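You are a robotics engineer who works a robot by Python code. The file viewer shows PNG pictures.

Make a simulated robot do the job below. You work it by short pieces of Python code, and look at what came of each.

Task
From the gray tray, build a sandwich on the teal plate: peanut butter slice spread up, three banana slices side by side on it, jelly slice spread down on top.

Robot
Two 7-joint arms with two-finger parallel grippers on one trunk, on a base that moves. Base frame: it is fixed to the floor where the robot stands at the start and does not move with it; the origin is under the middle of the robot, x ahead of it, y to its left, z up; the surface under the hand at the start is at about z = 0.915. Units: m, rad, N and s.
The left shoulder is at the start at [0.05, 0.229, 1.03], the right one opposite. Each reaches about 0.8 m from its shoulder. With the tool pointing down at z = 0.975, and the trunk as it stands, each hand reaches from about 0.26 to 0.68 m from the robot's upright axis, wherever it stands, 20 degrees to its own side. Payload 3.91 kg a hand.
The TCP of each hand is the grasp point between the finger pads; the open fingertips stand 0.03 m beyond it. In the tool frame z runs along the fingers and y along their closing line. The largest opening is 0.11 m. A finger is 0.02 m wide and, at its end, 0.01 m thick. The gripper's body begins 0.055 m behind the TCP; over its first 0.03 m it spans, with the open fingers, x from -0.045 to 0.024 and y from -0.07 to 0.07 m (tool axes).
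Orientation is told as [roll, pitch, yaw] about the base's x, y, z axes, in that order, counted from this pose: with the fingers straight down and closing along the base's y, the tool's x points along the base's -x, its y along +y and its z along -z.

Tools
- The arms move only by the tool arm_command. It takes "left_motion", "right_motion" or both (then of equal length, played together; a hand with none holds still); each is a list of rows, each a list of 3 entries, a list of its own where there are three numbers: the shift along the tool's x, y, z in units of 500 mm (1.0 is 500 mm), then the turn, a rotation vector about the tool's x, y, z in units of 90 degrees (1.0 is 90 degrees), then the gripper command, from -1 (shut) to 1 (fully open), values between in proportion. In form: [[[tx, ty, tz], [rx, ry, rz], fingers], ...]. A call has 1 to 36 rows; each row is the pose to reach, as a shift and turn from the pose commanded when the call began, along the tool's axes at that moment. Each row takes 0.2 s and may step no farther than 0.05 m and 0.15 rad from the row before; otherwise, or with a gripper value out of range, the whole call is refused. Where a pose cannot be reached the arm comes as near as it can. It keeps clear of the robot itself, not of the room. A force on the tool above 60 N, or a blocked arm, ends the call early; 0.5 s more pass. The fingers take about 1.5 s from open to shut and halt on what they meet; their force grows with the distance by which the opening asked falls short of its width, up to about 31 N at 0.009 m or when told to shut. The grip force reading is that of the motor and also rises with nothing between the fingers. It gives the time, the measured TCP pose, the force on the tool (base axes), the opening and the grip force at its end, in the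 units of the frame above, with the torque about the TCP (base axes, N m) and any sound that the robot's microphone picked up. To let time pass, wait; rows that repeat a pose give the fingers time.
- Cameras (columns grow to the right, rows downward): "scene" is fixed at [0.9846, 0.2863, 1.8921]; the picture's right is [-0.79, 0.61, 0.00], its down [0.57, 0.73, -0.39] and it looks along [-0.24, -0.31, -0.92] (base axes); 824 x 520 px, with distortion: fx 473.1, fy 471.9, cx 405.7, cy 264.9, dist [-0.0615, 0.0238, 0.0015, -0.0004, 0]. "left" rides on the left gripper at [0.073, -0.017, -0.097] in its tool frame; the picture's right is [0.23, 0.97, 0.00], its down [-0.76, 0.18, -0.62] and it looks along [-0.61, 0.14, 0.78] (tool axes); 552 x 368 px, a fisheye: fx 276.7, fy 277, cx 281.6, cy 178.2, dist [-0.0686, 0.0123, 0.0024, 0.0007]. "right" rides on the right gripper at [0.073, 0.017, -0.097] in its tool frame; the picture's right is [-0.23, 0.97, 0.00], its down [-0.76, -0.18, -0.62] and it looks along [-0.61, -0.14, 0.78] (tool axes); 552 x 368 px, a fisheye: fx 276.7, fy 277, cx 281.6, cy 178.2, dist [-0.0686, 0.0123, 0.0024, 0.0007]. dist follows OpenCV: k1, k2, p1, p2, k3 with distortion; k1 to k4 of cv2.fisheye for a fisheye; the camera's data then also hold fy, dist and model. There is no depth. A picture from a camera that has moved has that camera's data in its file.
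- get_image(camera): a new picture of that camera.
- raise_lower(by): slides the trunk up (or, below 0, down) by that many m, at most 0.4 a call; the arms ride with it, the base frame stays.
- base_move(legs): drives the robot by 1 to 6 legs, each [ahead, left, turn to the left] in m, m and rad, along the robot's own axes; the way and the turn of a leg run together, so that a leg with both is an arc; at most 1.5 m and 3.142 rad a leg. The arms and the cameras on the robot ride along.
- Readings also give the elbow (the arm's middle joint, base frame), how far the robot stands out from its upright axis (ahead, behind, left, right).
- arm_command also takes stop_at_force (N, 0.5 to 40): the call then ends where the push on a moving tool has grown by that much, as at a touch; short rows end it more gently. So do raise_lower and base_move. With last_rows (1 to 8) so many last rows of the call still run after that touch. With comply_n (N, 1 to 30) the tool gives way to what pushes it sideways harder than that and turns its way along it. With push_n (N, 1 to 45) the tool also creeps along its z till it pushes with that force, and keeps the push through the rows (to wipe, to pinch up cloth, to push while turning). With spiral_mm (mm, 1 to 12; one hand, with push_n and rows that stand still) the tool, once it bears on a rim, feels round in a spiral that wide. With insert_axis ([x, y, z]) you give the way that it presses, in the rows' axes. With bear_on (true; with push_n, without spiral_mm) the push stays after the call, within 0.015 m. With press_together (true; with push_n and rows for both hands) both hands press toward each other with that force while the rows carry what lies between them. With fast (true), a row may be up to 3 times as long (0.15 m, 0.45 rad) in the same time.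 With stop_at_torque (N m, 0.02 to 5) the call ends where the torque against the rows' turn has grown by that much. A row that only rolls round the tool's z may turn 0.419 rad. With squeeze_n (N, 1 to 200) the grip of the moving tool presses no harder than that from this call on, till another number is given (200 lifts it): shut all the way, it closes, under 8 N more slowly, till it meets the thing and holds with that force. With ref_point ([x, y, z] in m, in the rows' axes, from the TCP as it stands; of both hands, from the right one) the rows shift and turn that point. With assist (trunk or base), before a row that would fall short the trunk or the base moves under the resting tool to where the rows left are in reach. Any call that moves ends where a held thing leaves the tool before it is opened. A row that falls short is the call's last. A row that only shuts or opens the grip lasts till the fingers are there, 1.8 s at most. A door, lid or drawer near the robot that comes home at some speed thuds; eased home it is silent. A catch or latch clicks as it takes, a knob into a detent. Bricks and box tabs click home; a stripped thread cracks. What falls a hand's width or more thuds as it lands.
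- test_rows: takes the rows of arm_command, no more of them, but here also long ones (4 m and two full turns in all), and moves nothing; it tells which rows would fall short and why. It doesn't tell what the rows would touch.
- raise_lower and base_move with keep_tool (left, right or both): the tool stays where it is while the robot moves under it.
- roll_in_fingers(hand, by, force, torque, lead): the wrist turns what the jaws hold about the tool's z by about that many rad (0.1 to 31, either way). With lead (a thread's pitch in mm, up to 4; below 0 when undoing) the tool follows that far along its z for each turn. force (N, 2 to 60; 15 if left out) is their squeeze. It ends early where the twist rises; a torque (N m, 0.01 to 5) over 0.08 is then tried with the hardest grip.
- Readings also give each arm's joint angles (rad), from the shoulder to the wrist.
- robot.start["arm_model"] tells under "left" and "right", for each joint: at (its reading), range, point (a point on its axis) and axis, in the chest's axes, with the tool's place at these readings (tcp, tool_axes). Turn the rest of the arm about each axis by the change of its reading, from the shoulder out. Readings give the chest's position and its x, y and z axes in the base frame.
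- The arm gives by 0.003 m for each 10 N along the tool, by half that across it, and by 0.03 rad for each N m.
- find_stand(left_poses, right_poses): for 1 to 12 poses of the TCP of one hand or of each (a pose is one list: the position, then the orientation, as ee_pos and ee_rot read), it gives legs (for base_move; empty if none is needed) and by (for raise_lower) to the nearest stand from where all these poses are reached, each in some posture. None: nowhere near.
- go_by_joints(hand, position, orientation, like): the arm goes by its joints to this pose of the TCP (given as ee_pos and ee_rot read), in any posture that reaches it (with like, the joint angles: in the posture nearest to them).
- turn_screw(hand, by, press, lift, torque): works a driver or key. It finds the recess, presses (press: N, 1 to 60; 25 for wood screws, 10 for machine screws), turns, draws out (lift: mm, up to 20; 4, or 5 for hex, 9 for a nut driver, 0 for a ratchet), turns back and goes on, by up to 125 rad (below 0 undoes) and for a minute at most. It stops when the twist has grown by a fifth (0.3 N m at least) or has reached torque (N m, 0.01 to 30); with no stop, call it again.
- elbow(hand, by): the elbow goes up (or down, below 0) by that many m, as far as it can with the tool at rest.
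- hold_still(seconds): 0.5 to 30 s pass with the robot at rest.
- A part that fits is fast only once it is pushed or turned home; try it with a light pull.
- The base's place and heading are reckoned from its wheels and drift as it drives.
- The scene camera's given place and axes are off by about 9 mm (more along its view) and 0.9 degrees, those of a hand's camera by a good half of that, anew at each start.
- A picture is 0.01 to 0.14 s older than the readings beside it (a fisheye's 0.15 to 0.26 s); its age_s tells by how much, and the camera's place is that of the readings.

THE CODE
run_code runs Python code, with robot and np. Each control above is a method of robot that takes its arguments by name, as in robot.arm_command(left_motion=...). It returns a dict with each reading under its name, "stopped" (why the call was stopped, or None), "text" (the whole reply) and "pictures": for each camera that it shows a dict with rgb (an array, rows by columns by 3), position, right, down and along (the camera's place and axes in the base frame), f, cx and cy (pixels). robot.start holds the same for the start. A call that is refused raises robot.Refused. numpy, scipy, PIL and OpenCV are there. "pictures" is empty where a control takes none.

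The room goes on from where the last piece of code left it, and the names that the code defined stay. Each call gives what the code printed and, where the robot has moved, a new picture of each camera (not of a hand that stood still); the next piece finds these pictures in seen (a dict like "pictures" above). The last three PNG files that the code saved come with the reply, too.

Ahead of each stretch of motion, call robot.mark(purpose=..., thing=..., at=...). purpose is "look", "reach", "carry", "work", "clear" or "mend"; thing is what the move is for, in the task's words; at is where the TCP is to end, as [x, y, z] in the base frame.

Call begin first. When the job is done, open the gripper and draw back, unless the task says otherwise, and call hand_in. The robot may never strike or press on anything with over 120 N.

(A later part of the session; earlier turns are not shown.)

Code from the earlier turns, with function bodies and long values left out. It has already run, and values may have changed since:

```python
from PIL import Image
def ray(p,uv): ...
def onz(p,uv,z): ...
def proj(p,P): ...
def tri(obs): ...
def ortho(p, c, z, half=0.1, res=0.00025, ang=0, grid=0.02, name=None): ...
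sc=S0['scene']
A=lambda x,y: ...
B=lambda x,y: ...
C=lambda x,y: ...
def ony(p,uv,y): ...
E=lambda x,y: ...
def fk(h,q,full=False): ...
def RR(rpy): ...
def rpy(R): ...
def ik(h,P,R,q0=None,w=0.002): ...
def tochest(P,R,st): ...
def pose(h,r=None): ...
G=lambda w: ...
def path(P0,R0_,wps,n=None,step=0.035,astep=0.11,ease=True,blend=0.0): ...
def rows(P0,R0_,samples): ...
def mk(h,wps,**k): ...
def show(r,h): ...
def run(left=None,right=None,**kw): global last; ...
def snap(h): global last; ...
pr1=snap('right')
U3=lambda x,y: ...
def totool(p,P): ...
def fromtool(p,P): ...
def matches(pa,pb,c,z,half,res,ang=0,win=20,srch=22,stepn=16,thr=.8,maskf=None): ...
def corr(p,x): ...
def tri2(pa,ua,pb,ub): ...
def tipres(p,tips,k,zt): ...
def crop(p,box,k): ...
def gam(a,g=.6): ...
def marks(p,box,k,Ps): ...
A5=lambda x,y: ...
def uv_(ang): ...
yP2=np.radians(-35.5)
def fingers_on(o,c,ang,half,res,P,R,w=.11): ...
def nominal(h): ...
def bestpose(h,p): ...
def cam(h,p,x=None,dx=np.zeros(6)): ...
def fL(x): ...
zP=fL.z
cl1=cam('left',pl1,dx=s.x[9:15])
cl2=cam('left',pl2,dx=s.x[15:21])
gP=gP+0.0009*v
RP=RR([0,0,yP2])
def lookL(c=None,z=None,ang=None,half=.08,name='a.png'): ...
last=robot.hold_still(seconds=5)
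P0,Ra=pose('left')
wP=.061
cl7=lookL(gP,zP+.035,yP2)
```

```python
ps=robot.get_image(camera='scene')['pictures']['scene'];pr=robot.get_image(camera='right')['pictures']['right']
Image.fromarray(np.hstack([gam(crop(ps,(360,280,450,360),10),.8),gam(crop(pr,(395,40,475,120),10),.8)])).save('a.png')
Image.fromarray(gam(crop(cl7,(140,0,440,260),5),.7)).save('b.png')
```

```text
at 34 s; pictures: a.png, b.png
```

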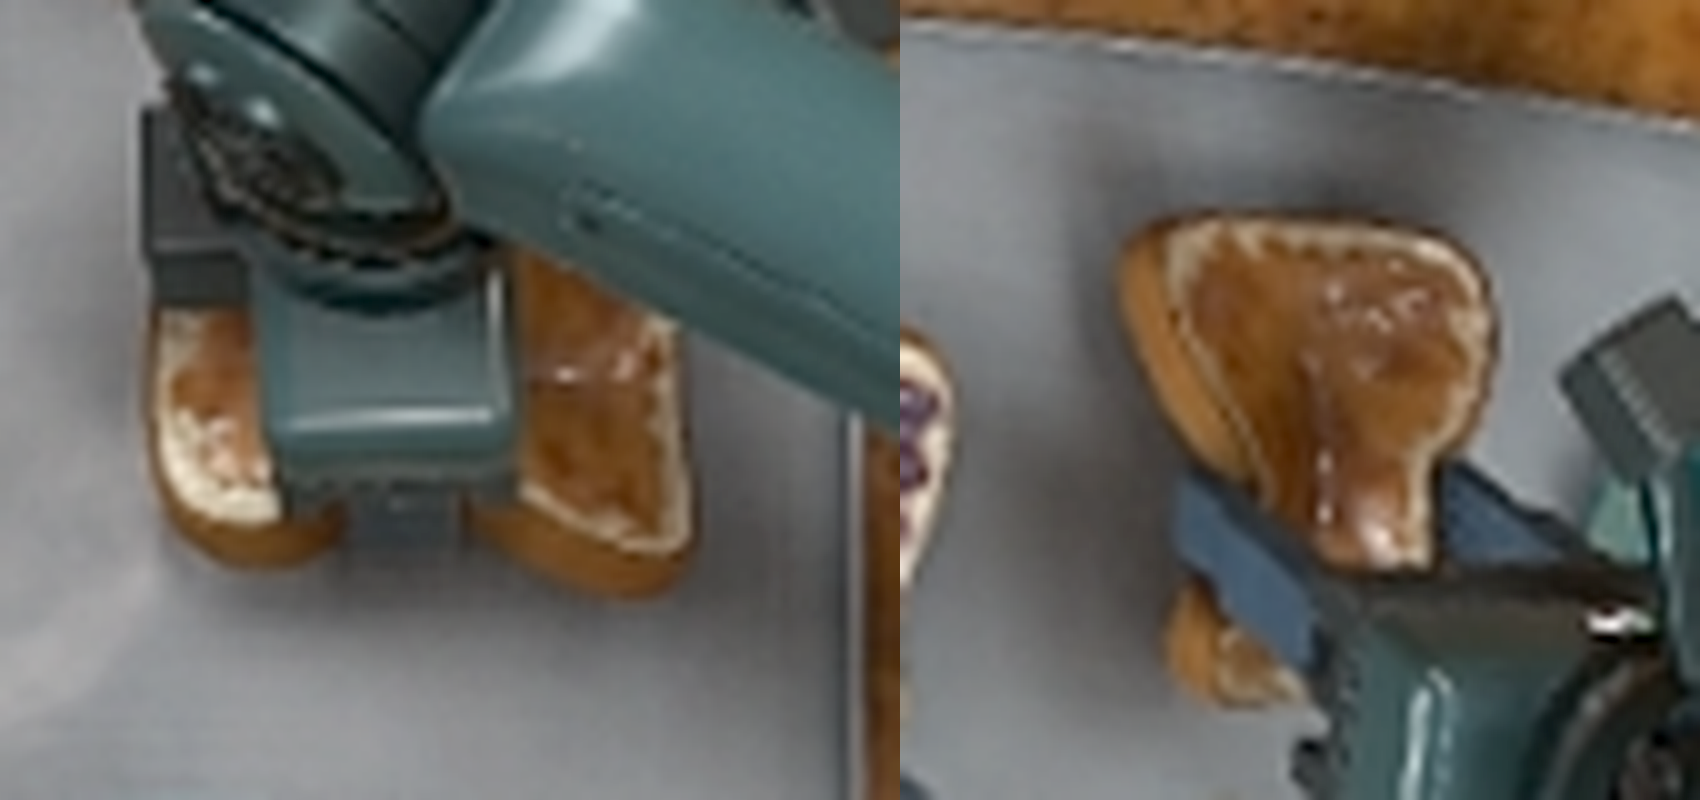

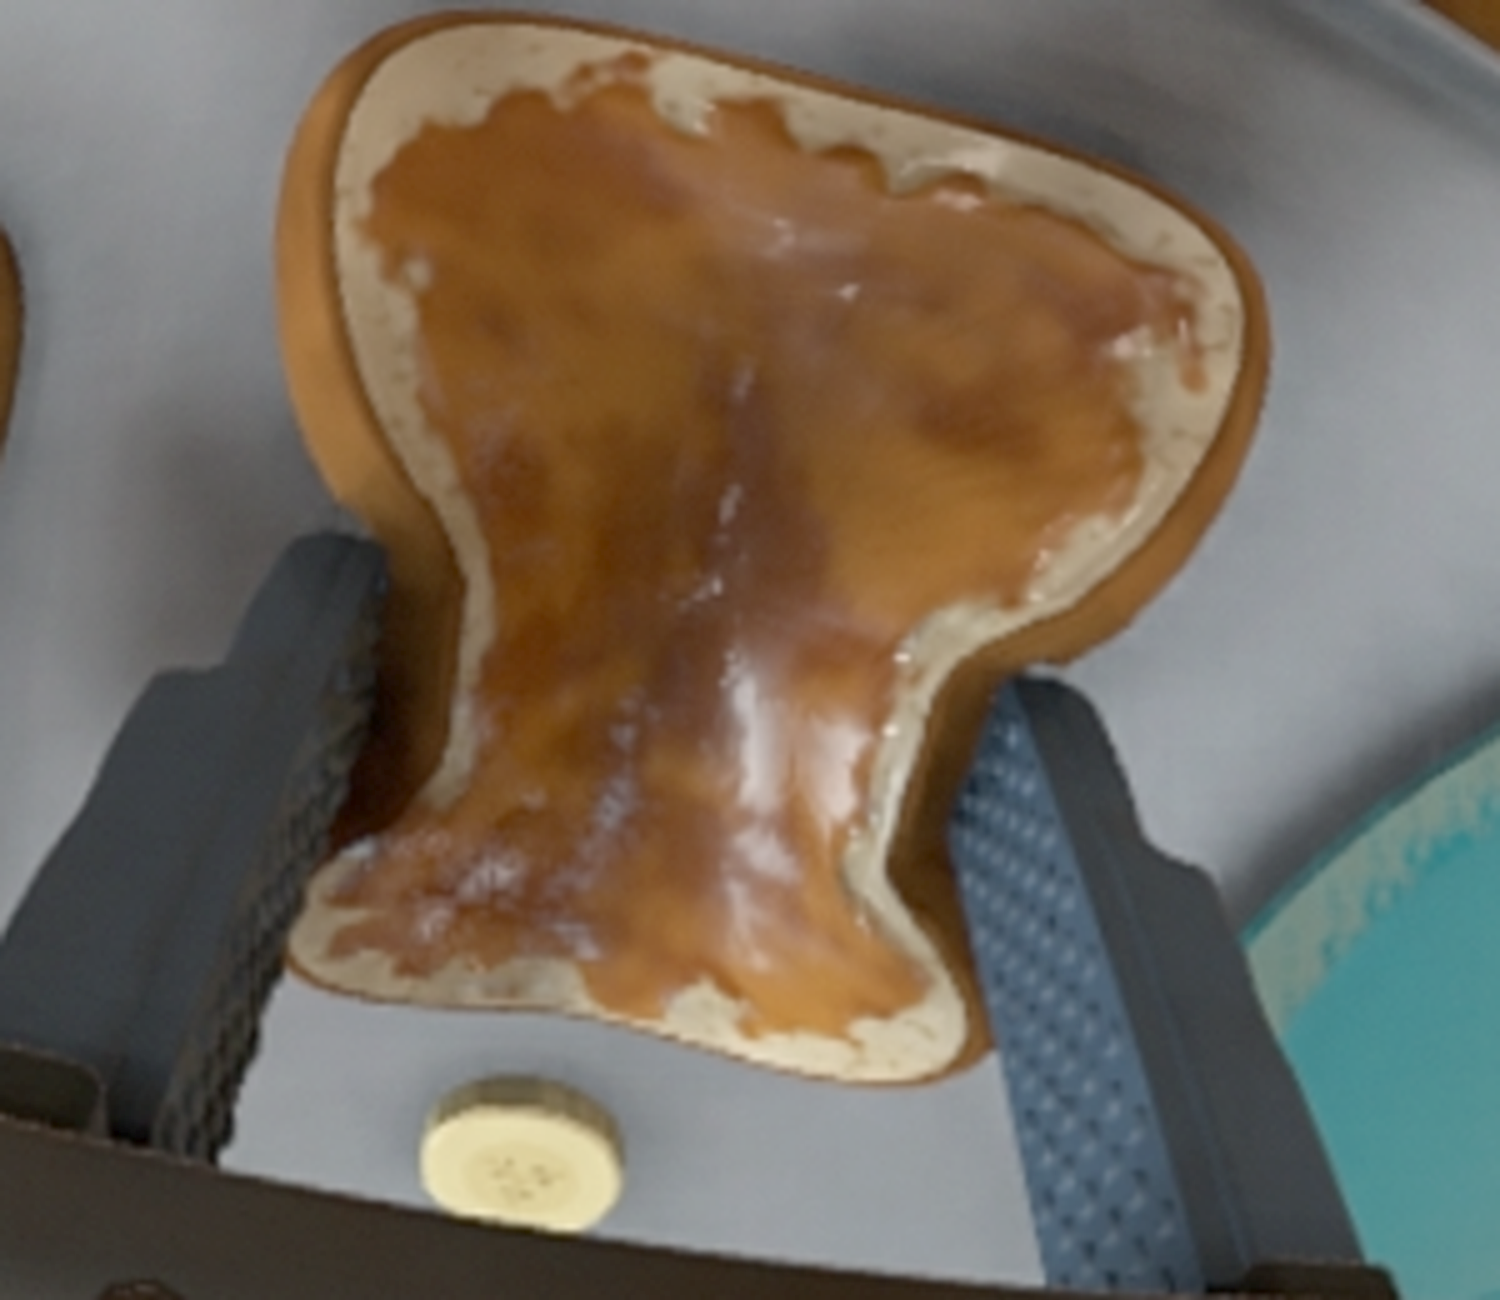

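```python
def fitcirc(xy):
    A_=np.c_[2*xy,np.ones(len(xy))];s=np.linalg.lstsq(A_,(xy**2).sum(1),rcond=None)[0]
    return s[:2],np.sqrt(s[2]+s[0]**2+s[1]**2)
# rim and floor edge of the plate from the high view (5x crop) and low view (3x)
rim1=[A5(*q) for q in [(826,470),(900,300),(1090,222),(1280,300),(1353,470),(1280,645),(1090,713),(900,640)]]
flo1=[A5(*q) for q in [(896,470),(950,335),(1090,286),(1230,340),(1283,470),(1225,597),(1090,642),(950,595)]]
rim2=[U3(*q) for q in [(1050,680),(1075,590),(1230,440),(1380,388),(1470,410),(1517,490),(1490,610),(1410,705)]]
flo2=[U3(*q) for q in [(1116,650),(1260,475),(1370,447),(1440,480),(1458,530),(1425,620),(1365,685)]]
for z in (.915,.92,.925,.93,.935,.94):
    print(z,'rim',*fitcirc(onz(cl1,rim1,z)[:,:2]),*fitcirc(onz(cl2,rim2,z)[:,:2]),'floor',*fitcirc(onz(cl1,flo1,z)[:,:2]),*fitcirc(onz(cl2,flo2,z)[:,:2]))
for pit in (0,3,6):
    Rq=RR([0,-np.radians(pit),yP2]);T=np.array([.988,.169,0])
    m=mk('left',[([.84,.058,1.008],RP,G(wP)),(T+[-.01,-.007,1.008],Rq,G(wP)),(T+[0,0,.985],Rq,G(wP)),(T+[0,0,.957],Rq,G(wP))],step=.025)
    print(pit,robot.test_rows(left_motion=m)['text'])
```

```text
0.915 rim [0.9935 0.1726] 0.10398716196629688 [1.0032 0.1798] 0.10709435392861492 floor [0.9883 0.1723] 0.07580331591331947 [0.9907 0.1745] 0.07474840249213881
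0.92 rim [0.9914 0.1727] 0.10293174795755419 [0.9966 0.1774] 0.10431491622827632 floor [0.9862 0.1724] 0.07503395284954256 [0.9844 0.1723] 0.07280844468572298
0.925 rim [0.9893 0.1728] 0.10187633394881006 [0.99  0.175] 0.10153547852793438 floor [0.9842 0.1726] 0.07426458978575595 [0.9781 0.17  ] 0.07086848687930392
0.93 rim [0.9872 0.1729] 0.10082091994006949 [0.9834 0.1726] 0.09875604082759724 floor [0.9821 0.1727] 0.07349522672198454 [0.9719 0.1677] 0.06892852907289118
0.935 rim [0.9851 0.173 ] 0.0997655059313229 [0.9769 0.1702] 0.09597660312726017 floor [0.9801 0.1728] 0.07272586365820141 [0.9656 0.1655] 0.06698857126647045
0.94 rim [0.983  0.1731] 0.0987100919225765 [0.9703 0.1678] 0.09319716542691699 floor [0.978  0.1729] 0.07195650059442847 [0.9594 0.1632] 0.06504861346005737
0 left hand would fall short: row 9, 10, 11, 12, 13 (row 9: joint 7 at its end (1 is at the shoulder); short by 0.01 m and 0.0 rad; another posture of the arm reaches the last pose; with assist the robot looks for a place from which the rows are in reach)
3 left hand would fall short: row 10, 11, 12, 13 (row 10: joint 7 at its end (1 is at the shoulder); short by 0.019 m and 0.0 rad; another posture of the arm reaches the last pose; with assist the robot looks for a place from which the rows are in reach)
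6 left hand would fall short: row 10, 11, 12, 13 (row 10: joint 7 at its end (1 is at the shoulder); short by 0.009 m and 0.0 rad; another posture of the arm reaches the last pose; with assist the robot looks for a place from which the rows are in reach)
at 34 s; pictures: scene
```

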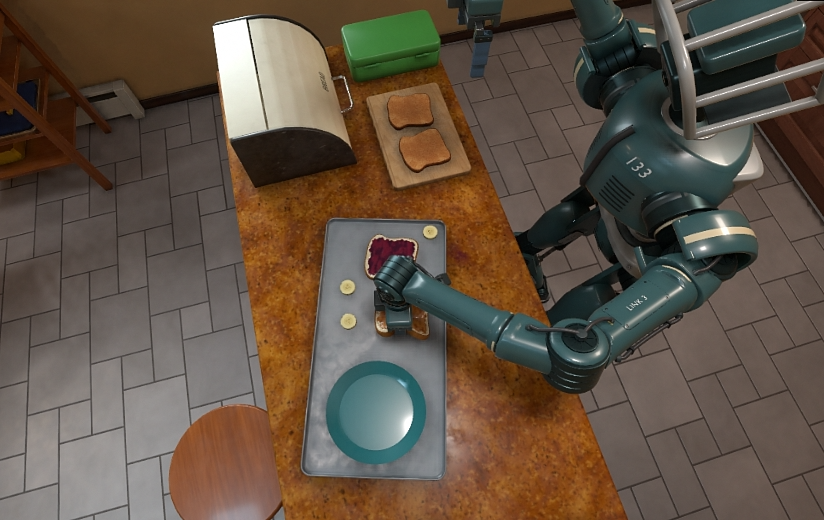

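```python
for yw in (-20,-15,-10):
  for pit in (0,4):
    Rq=RR([0,-np.radians(pit),np.radians(yw)]);T=np.array([.988,.172,0])
    m=mk('left',[([.84,.058,1.005],RP,G(wP)),(T+[-.01,-.007,1.005],Rq,G(wP)),(T+[0,0,.985],Rq,G(wP)),(T+[0,0,.957],Rq,G(wP))],step=.025)
    print(yw,pit,robot.test_rows(left_motion=m)['text'][:150])
```

```text
-20 0 every row is in reach
-20 4 every row is in reach
-15 0 every row is in reach
-15 4 every row is in reach
-10 0 every row is in reach
-10 4 every row is in reach
at 34 s; pictures: scene
```

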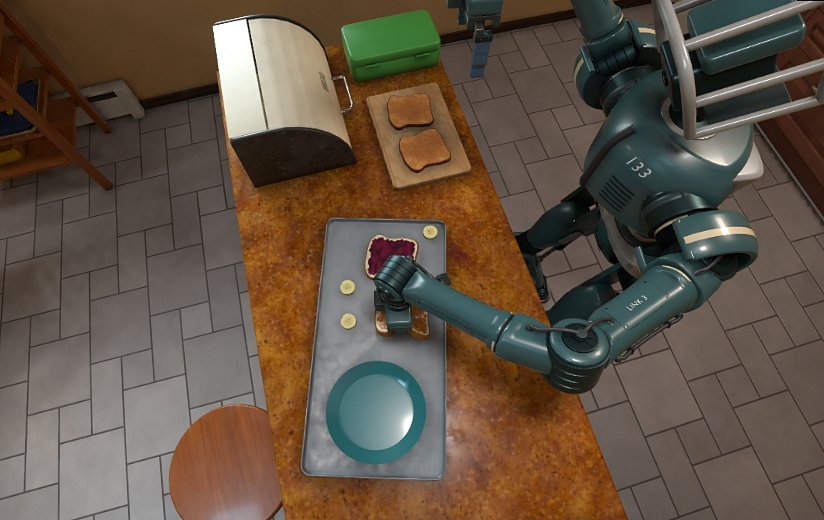

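```python
yS=np.radians(-12);Rq=RR([0,-np.radians(2),yS]);T=np.array([.989,.172,0])
robot.mark(purpose='carry',thing='peanut butter slice',at=[.989,.172,.96])
m=mk('left',[([.842,.06,1.003],RP,G(wP)),(T+[-.014,-.01,1.003],Rq,G(wP)),(T+[0,0,.99],Rq,G(wP)),(T+[0,0,.974],Rq,G(wP))],step=.022,blend=.6)
run(left=m)
cl8=lookL([.9875,.1728],.93,yS,half=.11)
```

```text
t 36.8 left pos [0.9914, 0.1739, 0.9729] rot [0.006, -0.031, -0.215] F [0.0, 0.0, 0.1] w 0.0602 grip 0.1 elbow [0.7247, 0.3209, 1.2019] q [1.66, 0.525, -2.007, 0.614, -1.22, 1.388, -2.768] chest [0.2548, 0.1743, 1.1873] stopped None
["left joints allow a turn about the tool's z of: [0.175, -5.76]", 'stops so far: 1']
at 37 s; pictures: scene, left, a.png
```

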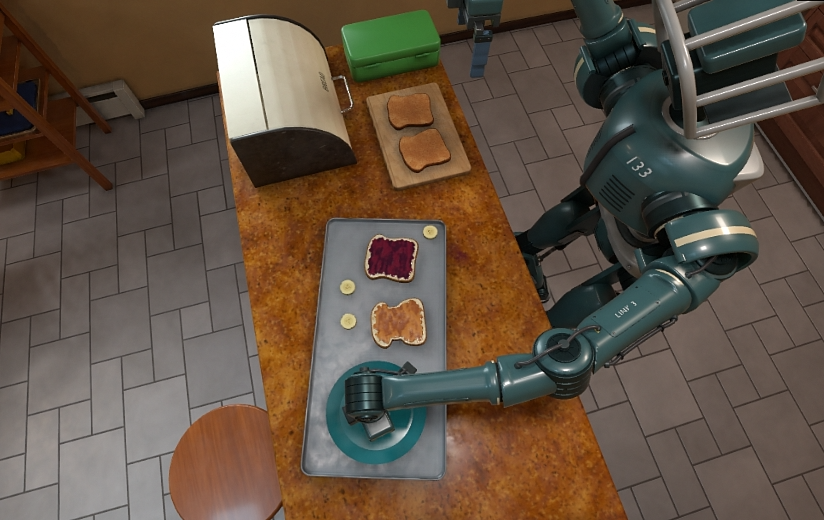

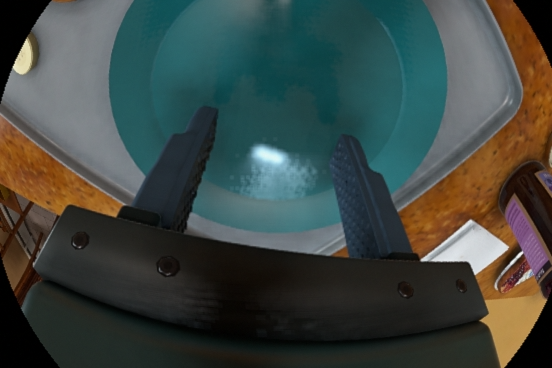

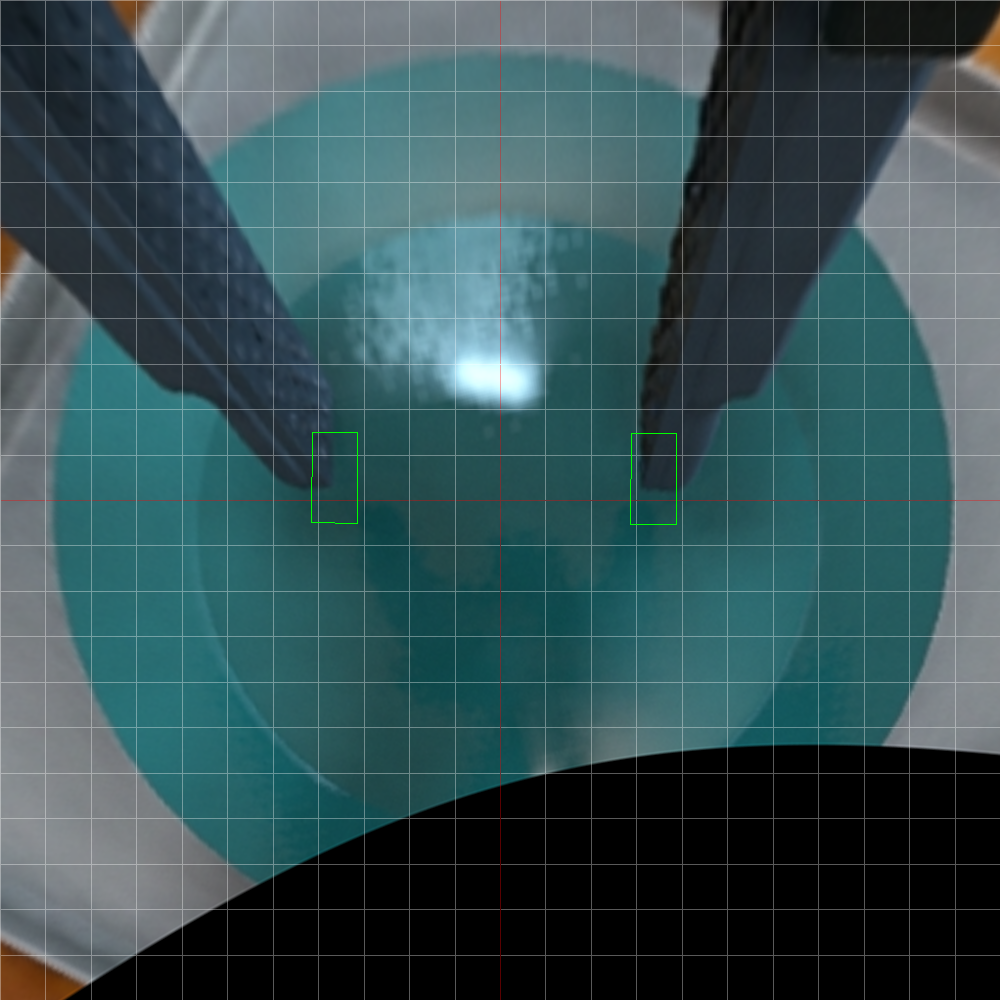

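```python
ps=seen['scene']
c=[0.8156,0.0637]
Image.fromarray(np.hstack([ortho(sc,c,.935,half=.09,res=.00024,ang=yP2,grid=.01),ortho(ps,c,.935,half=.09,res=.00024,ang=yP2,grid=.01)])).save('a.png')
pr=robot.get_image(camera='right')['pictures']['right']
Image.fromarray(np.hstack([gam(crop(pr1,(395,40,475,120),10),.8),gam(crop(pr,(395,40,475,120),10),.8)])).save('b.png')
```

```text
at 37 s; pictures: a.png, b.png
```

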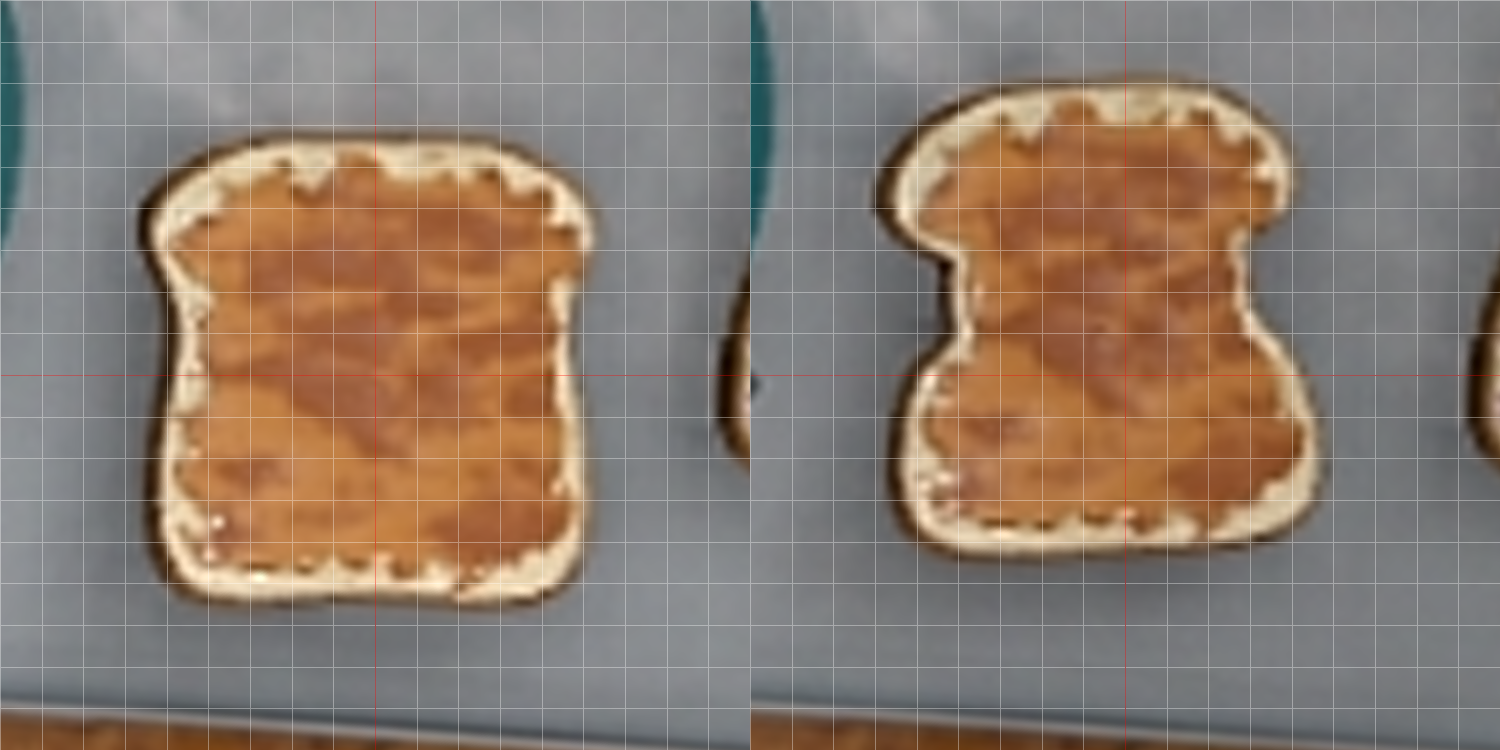

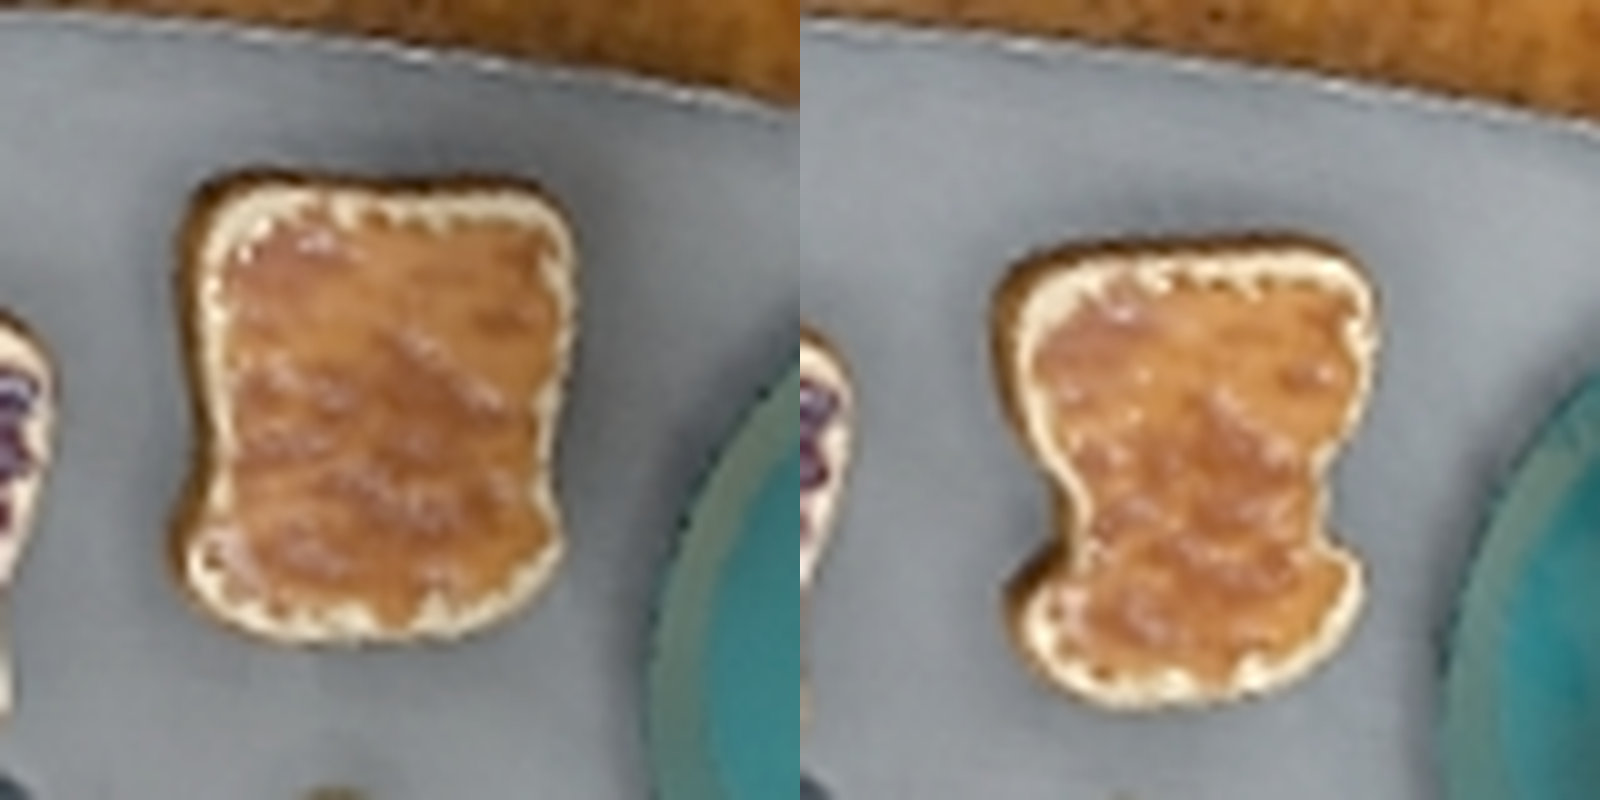

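```python
u,v=uv_(yP2)
gP2=gP+0.0115*u+0.005*v;yP3=yP2+np.radians(3);RP=RR([0,0,yP3])
robot.mark(purpose='mend',thing='peanut butter slice',at=[gP2[0],gP2[1],.948])
P0,Ra=pose('left')
run(left=mk('left',[(P0+[-.015,-.012,.025],Ra,G(.07)),(gP2+[.012,.01,1.0],RP,G(.092)),(gP2+[0,0,.972],RP,G(.092))],step=.035,blend=.6))
cl9=lookL(gP2,zP,yP3)
```

```text
t 39.0 left pos [0.8424, 0.0486, 0.973] rot [-0.004, -0.003, -0.561] F [1.2, -0.3, 0.2] w 0.0918 grip 0.0 elbow [0.7217, 0.3161, 1.2367] q [1.78, 0.501, -2.018, 1.248, -1.278, 1.307, -2.492] chest [0.2552, 0.175, 1.1833] stopped None
["left joints allow a turn about the tool's z of: [0.524, -5.585]", 'stops so far: 1']
at 39 s; pictures: scene, left, a.png
```

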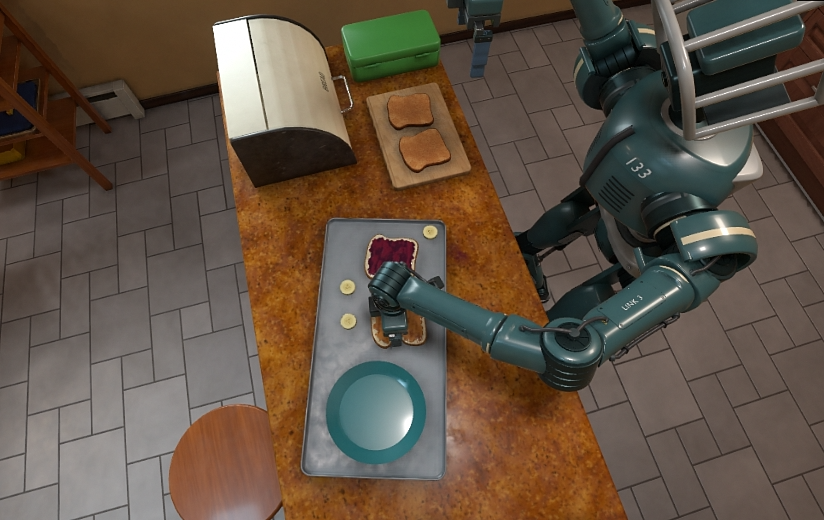

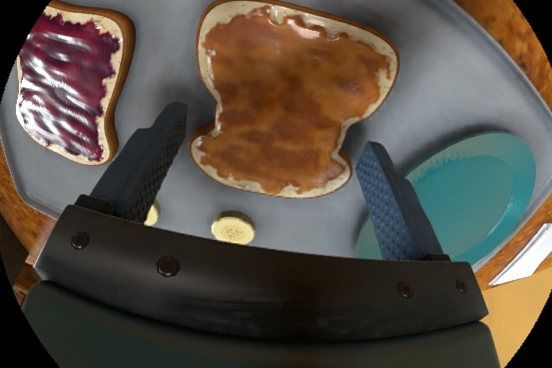

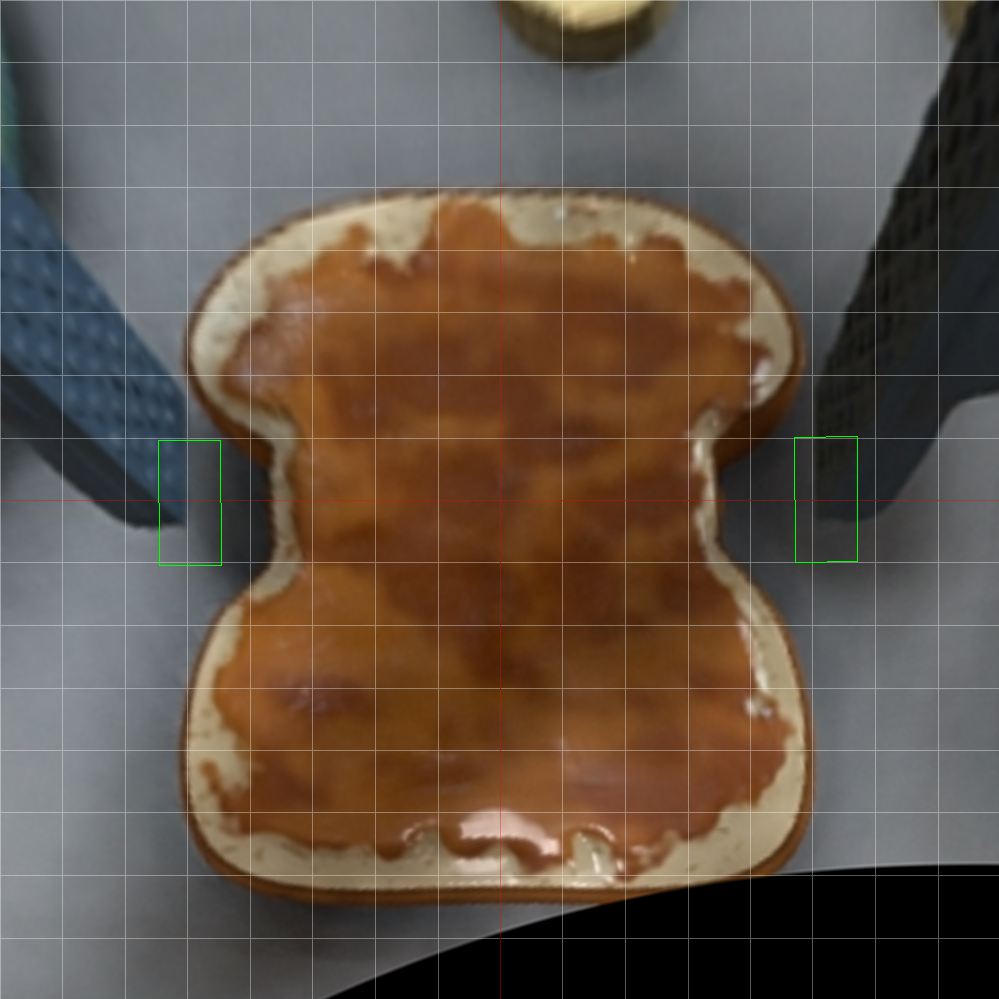

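```python
u,v=uv_(yP3);gP2=gP2+0.0006*v
P0,Ra=pose('left')
zs=[.968,.963,.958,.954,.951,.949,.9475,.946,.9445,.943]
run(left=rows(P0,Ra,[(gP2+[0,0,z],RP,G(.092)) for z in zs]),stop_at_force=3)
P0,Ra=pose('left')
wP=.053
run(left=rows(P0,Ra,[(P0,Ra,G(w)) for w in (.08,.07,.062,.056,wP)]))
cl10=lookL(gP2,zP,yP3)
```

```text
t 41.2 left pos [0.8432, 0.0505, 0.9491] rot [-0.002, -0.003, -0.569] F [0.2, 0.9, 0.9] w 0.0918 grip 0.0 elbow [0.7231, 0.3112, 1.2277] q [1.756, 0.49, -2.058, 1.236, -1.274, 1.253, -2.51] chest [0.2551, 0.1749, 1.1829] stopped stopped in row 9 (left hand): the force on the tool changed by as much as was asked; the commanded pose now lies on the row's line, as far along as the tool got
["left joints allow a turn about the tool's z of: [0.524, -5.585]", 'stops so far: 1', "stopped in row 9 (left hand): the force on the tool changed by as much as was asked; the commanded pose now lies on the row's line, as far along as the tool got"]
t 44.8 left pos [0.8431, 0.0506, 0.9493] rot [-0.002, -0.003, -0.569] F [-0.2, -0.6, -0.4] w 0.0522 grip 1.4 elbow [0.7231, 0.3112, 1.2277] q [1.756, 0.49, -2.058, 1.237, -1.274, 1.253, -2.508] chest [0.2552, 0.1749, 1.1829] stopped None
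["left joints allow a turn about the tool's z of: [0.524, -5.585]", 'stops so far: 1']
at 45 s; pictures: scene, left, a.png
```

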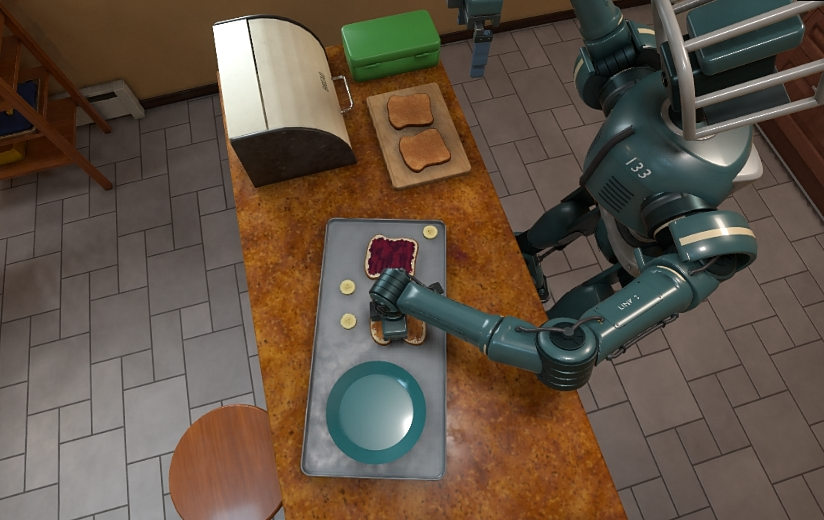

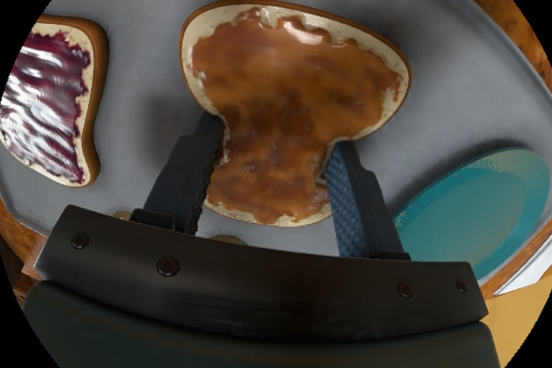

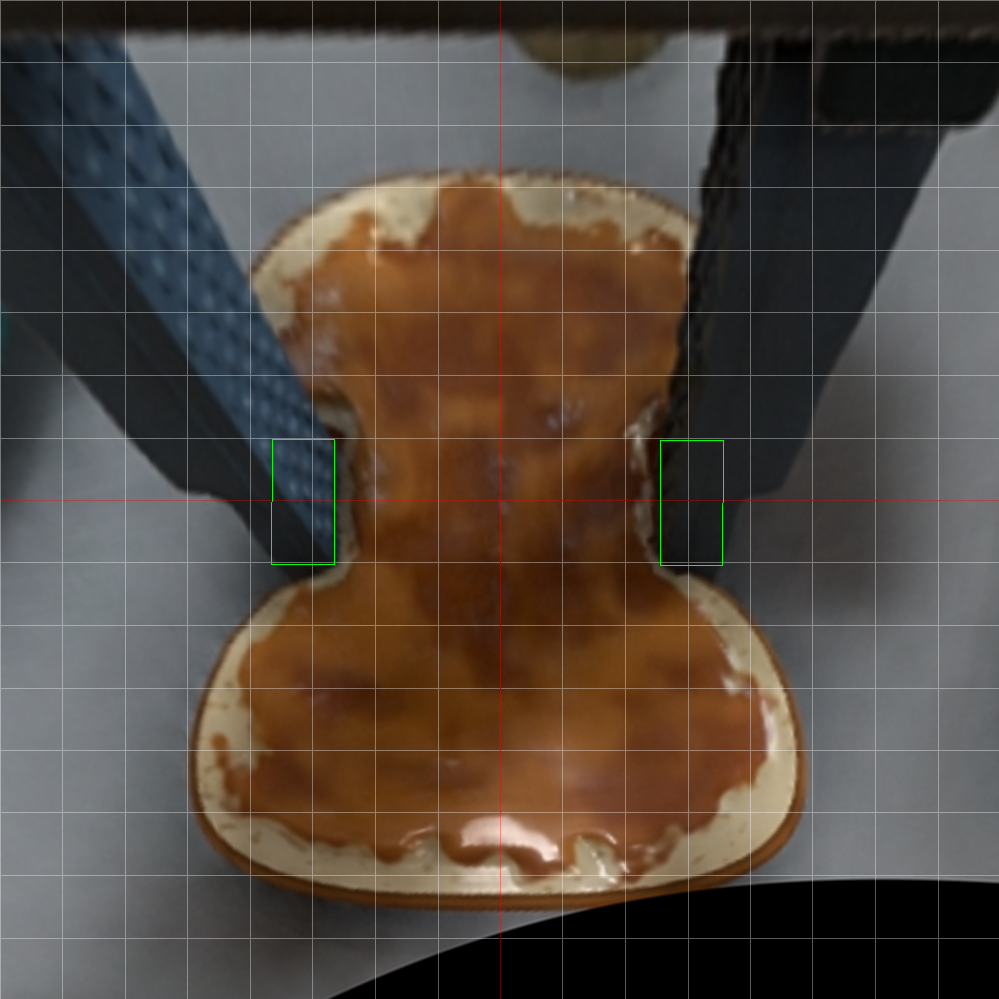

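```python
robot.mark(purpose='carry',thing='peanut butter slice',at=[.989,.172,.956])
P0,Ra=pose('left')
run(left=rows(P0,Ra,[(P0+[0,0,dz],Ra,G(wP)) for dz in(.002,.006,.012,.019,.026,.031,.033)]))
cl11=lookL(gP2,zP+.033,yP3)
```

```text
t 46.9 left pos [0.8452, 0.0499, 0.9827] rot [-0.001, -0.005, -0.57] F [0.0, -0.2, -1.2] w 0.0508 grip 0.2 elbow [0.7221, 0.3166, 1.2419] q [1.806, 0.499, -2.033, 1.244, -1.257, 1.314, -2.512] chest [0.2552, 0.1749, 1.1829] stopped None
["left joints allow a turn about the tool's z of: [0.524, -5.585]", 'stops so far: 1']
at 47 s; pictures: scene, left, a.png
```

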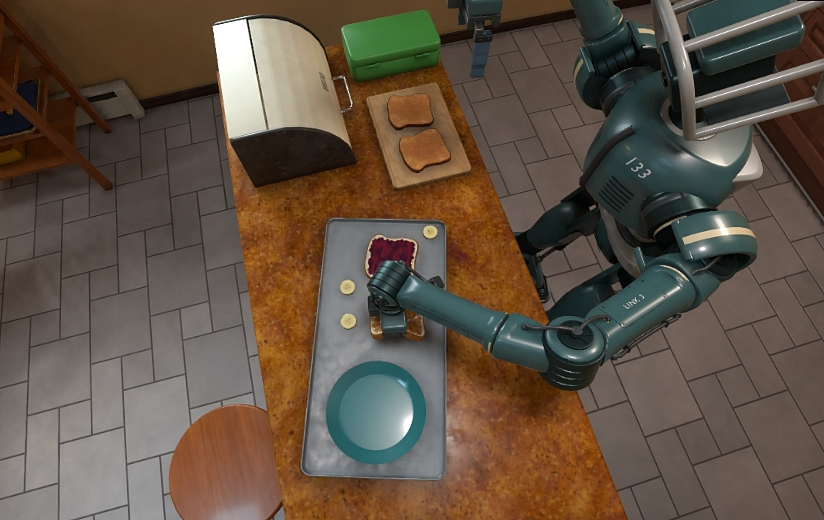

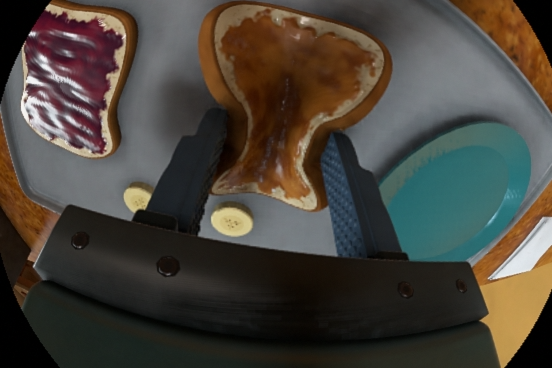

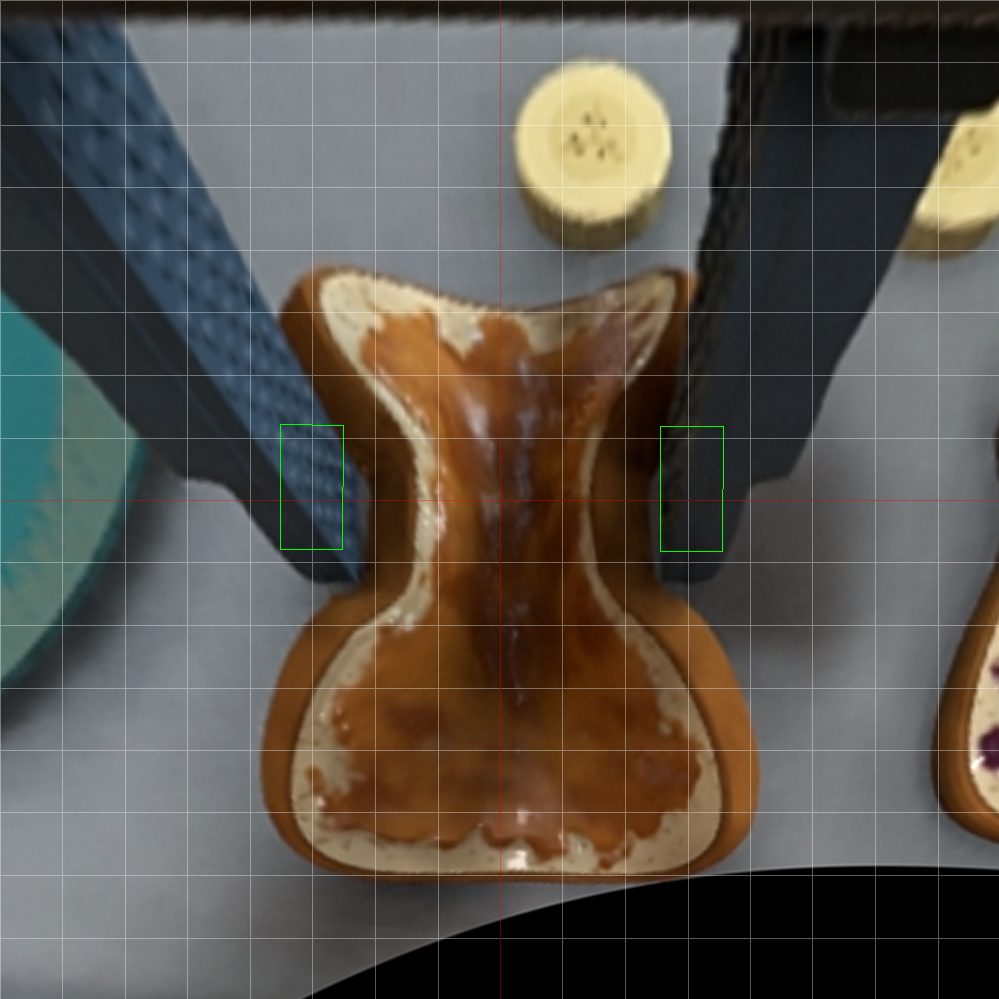

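```python
pr_b=pr
pr=robot.get_image(camera='right')['pictures']['right'];ps=robot.get_image(camera='scene')['pictures']['scene']
Image.fromarray(np.hstack([gam(crop(pr_b,(395,40,475,120),10),.8),gam(crop(pr,(395,40,475,120),10),.8)])).save('a.png')
p=snap('left')
Image.fromarray(np.hstack([gam(crop(cl11,(170,0,410,240),4),.7),gam(crop(p,(170,0,410,240),4),.7)])).save('b.png')
Image.fromarray(gam(crop(ps,(355,280,445,360),10),.8)).save('c.png')
```

```text
at 47 s; pictures: a.png, b.png, c.png
```

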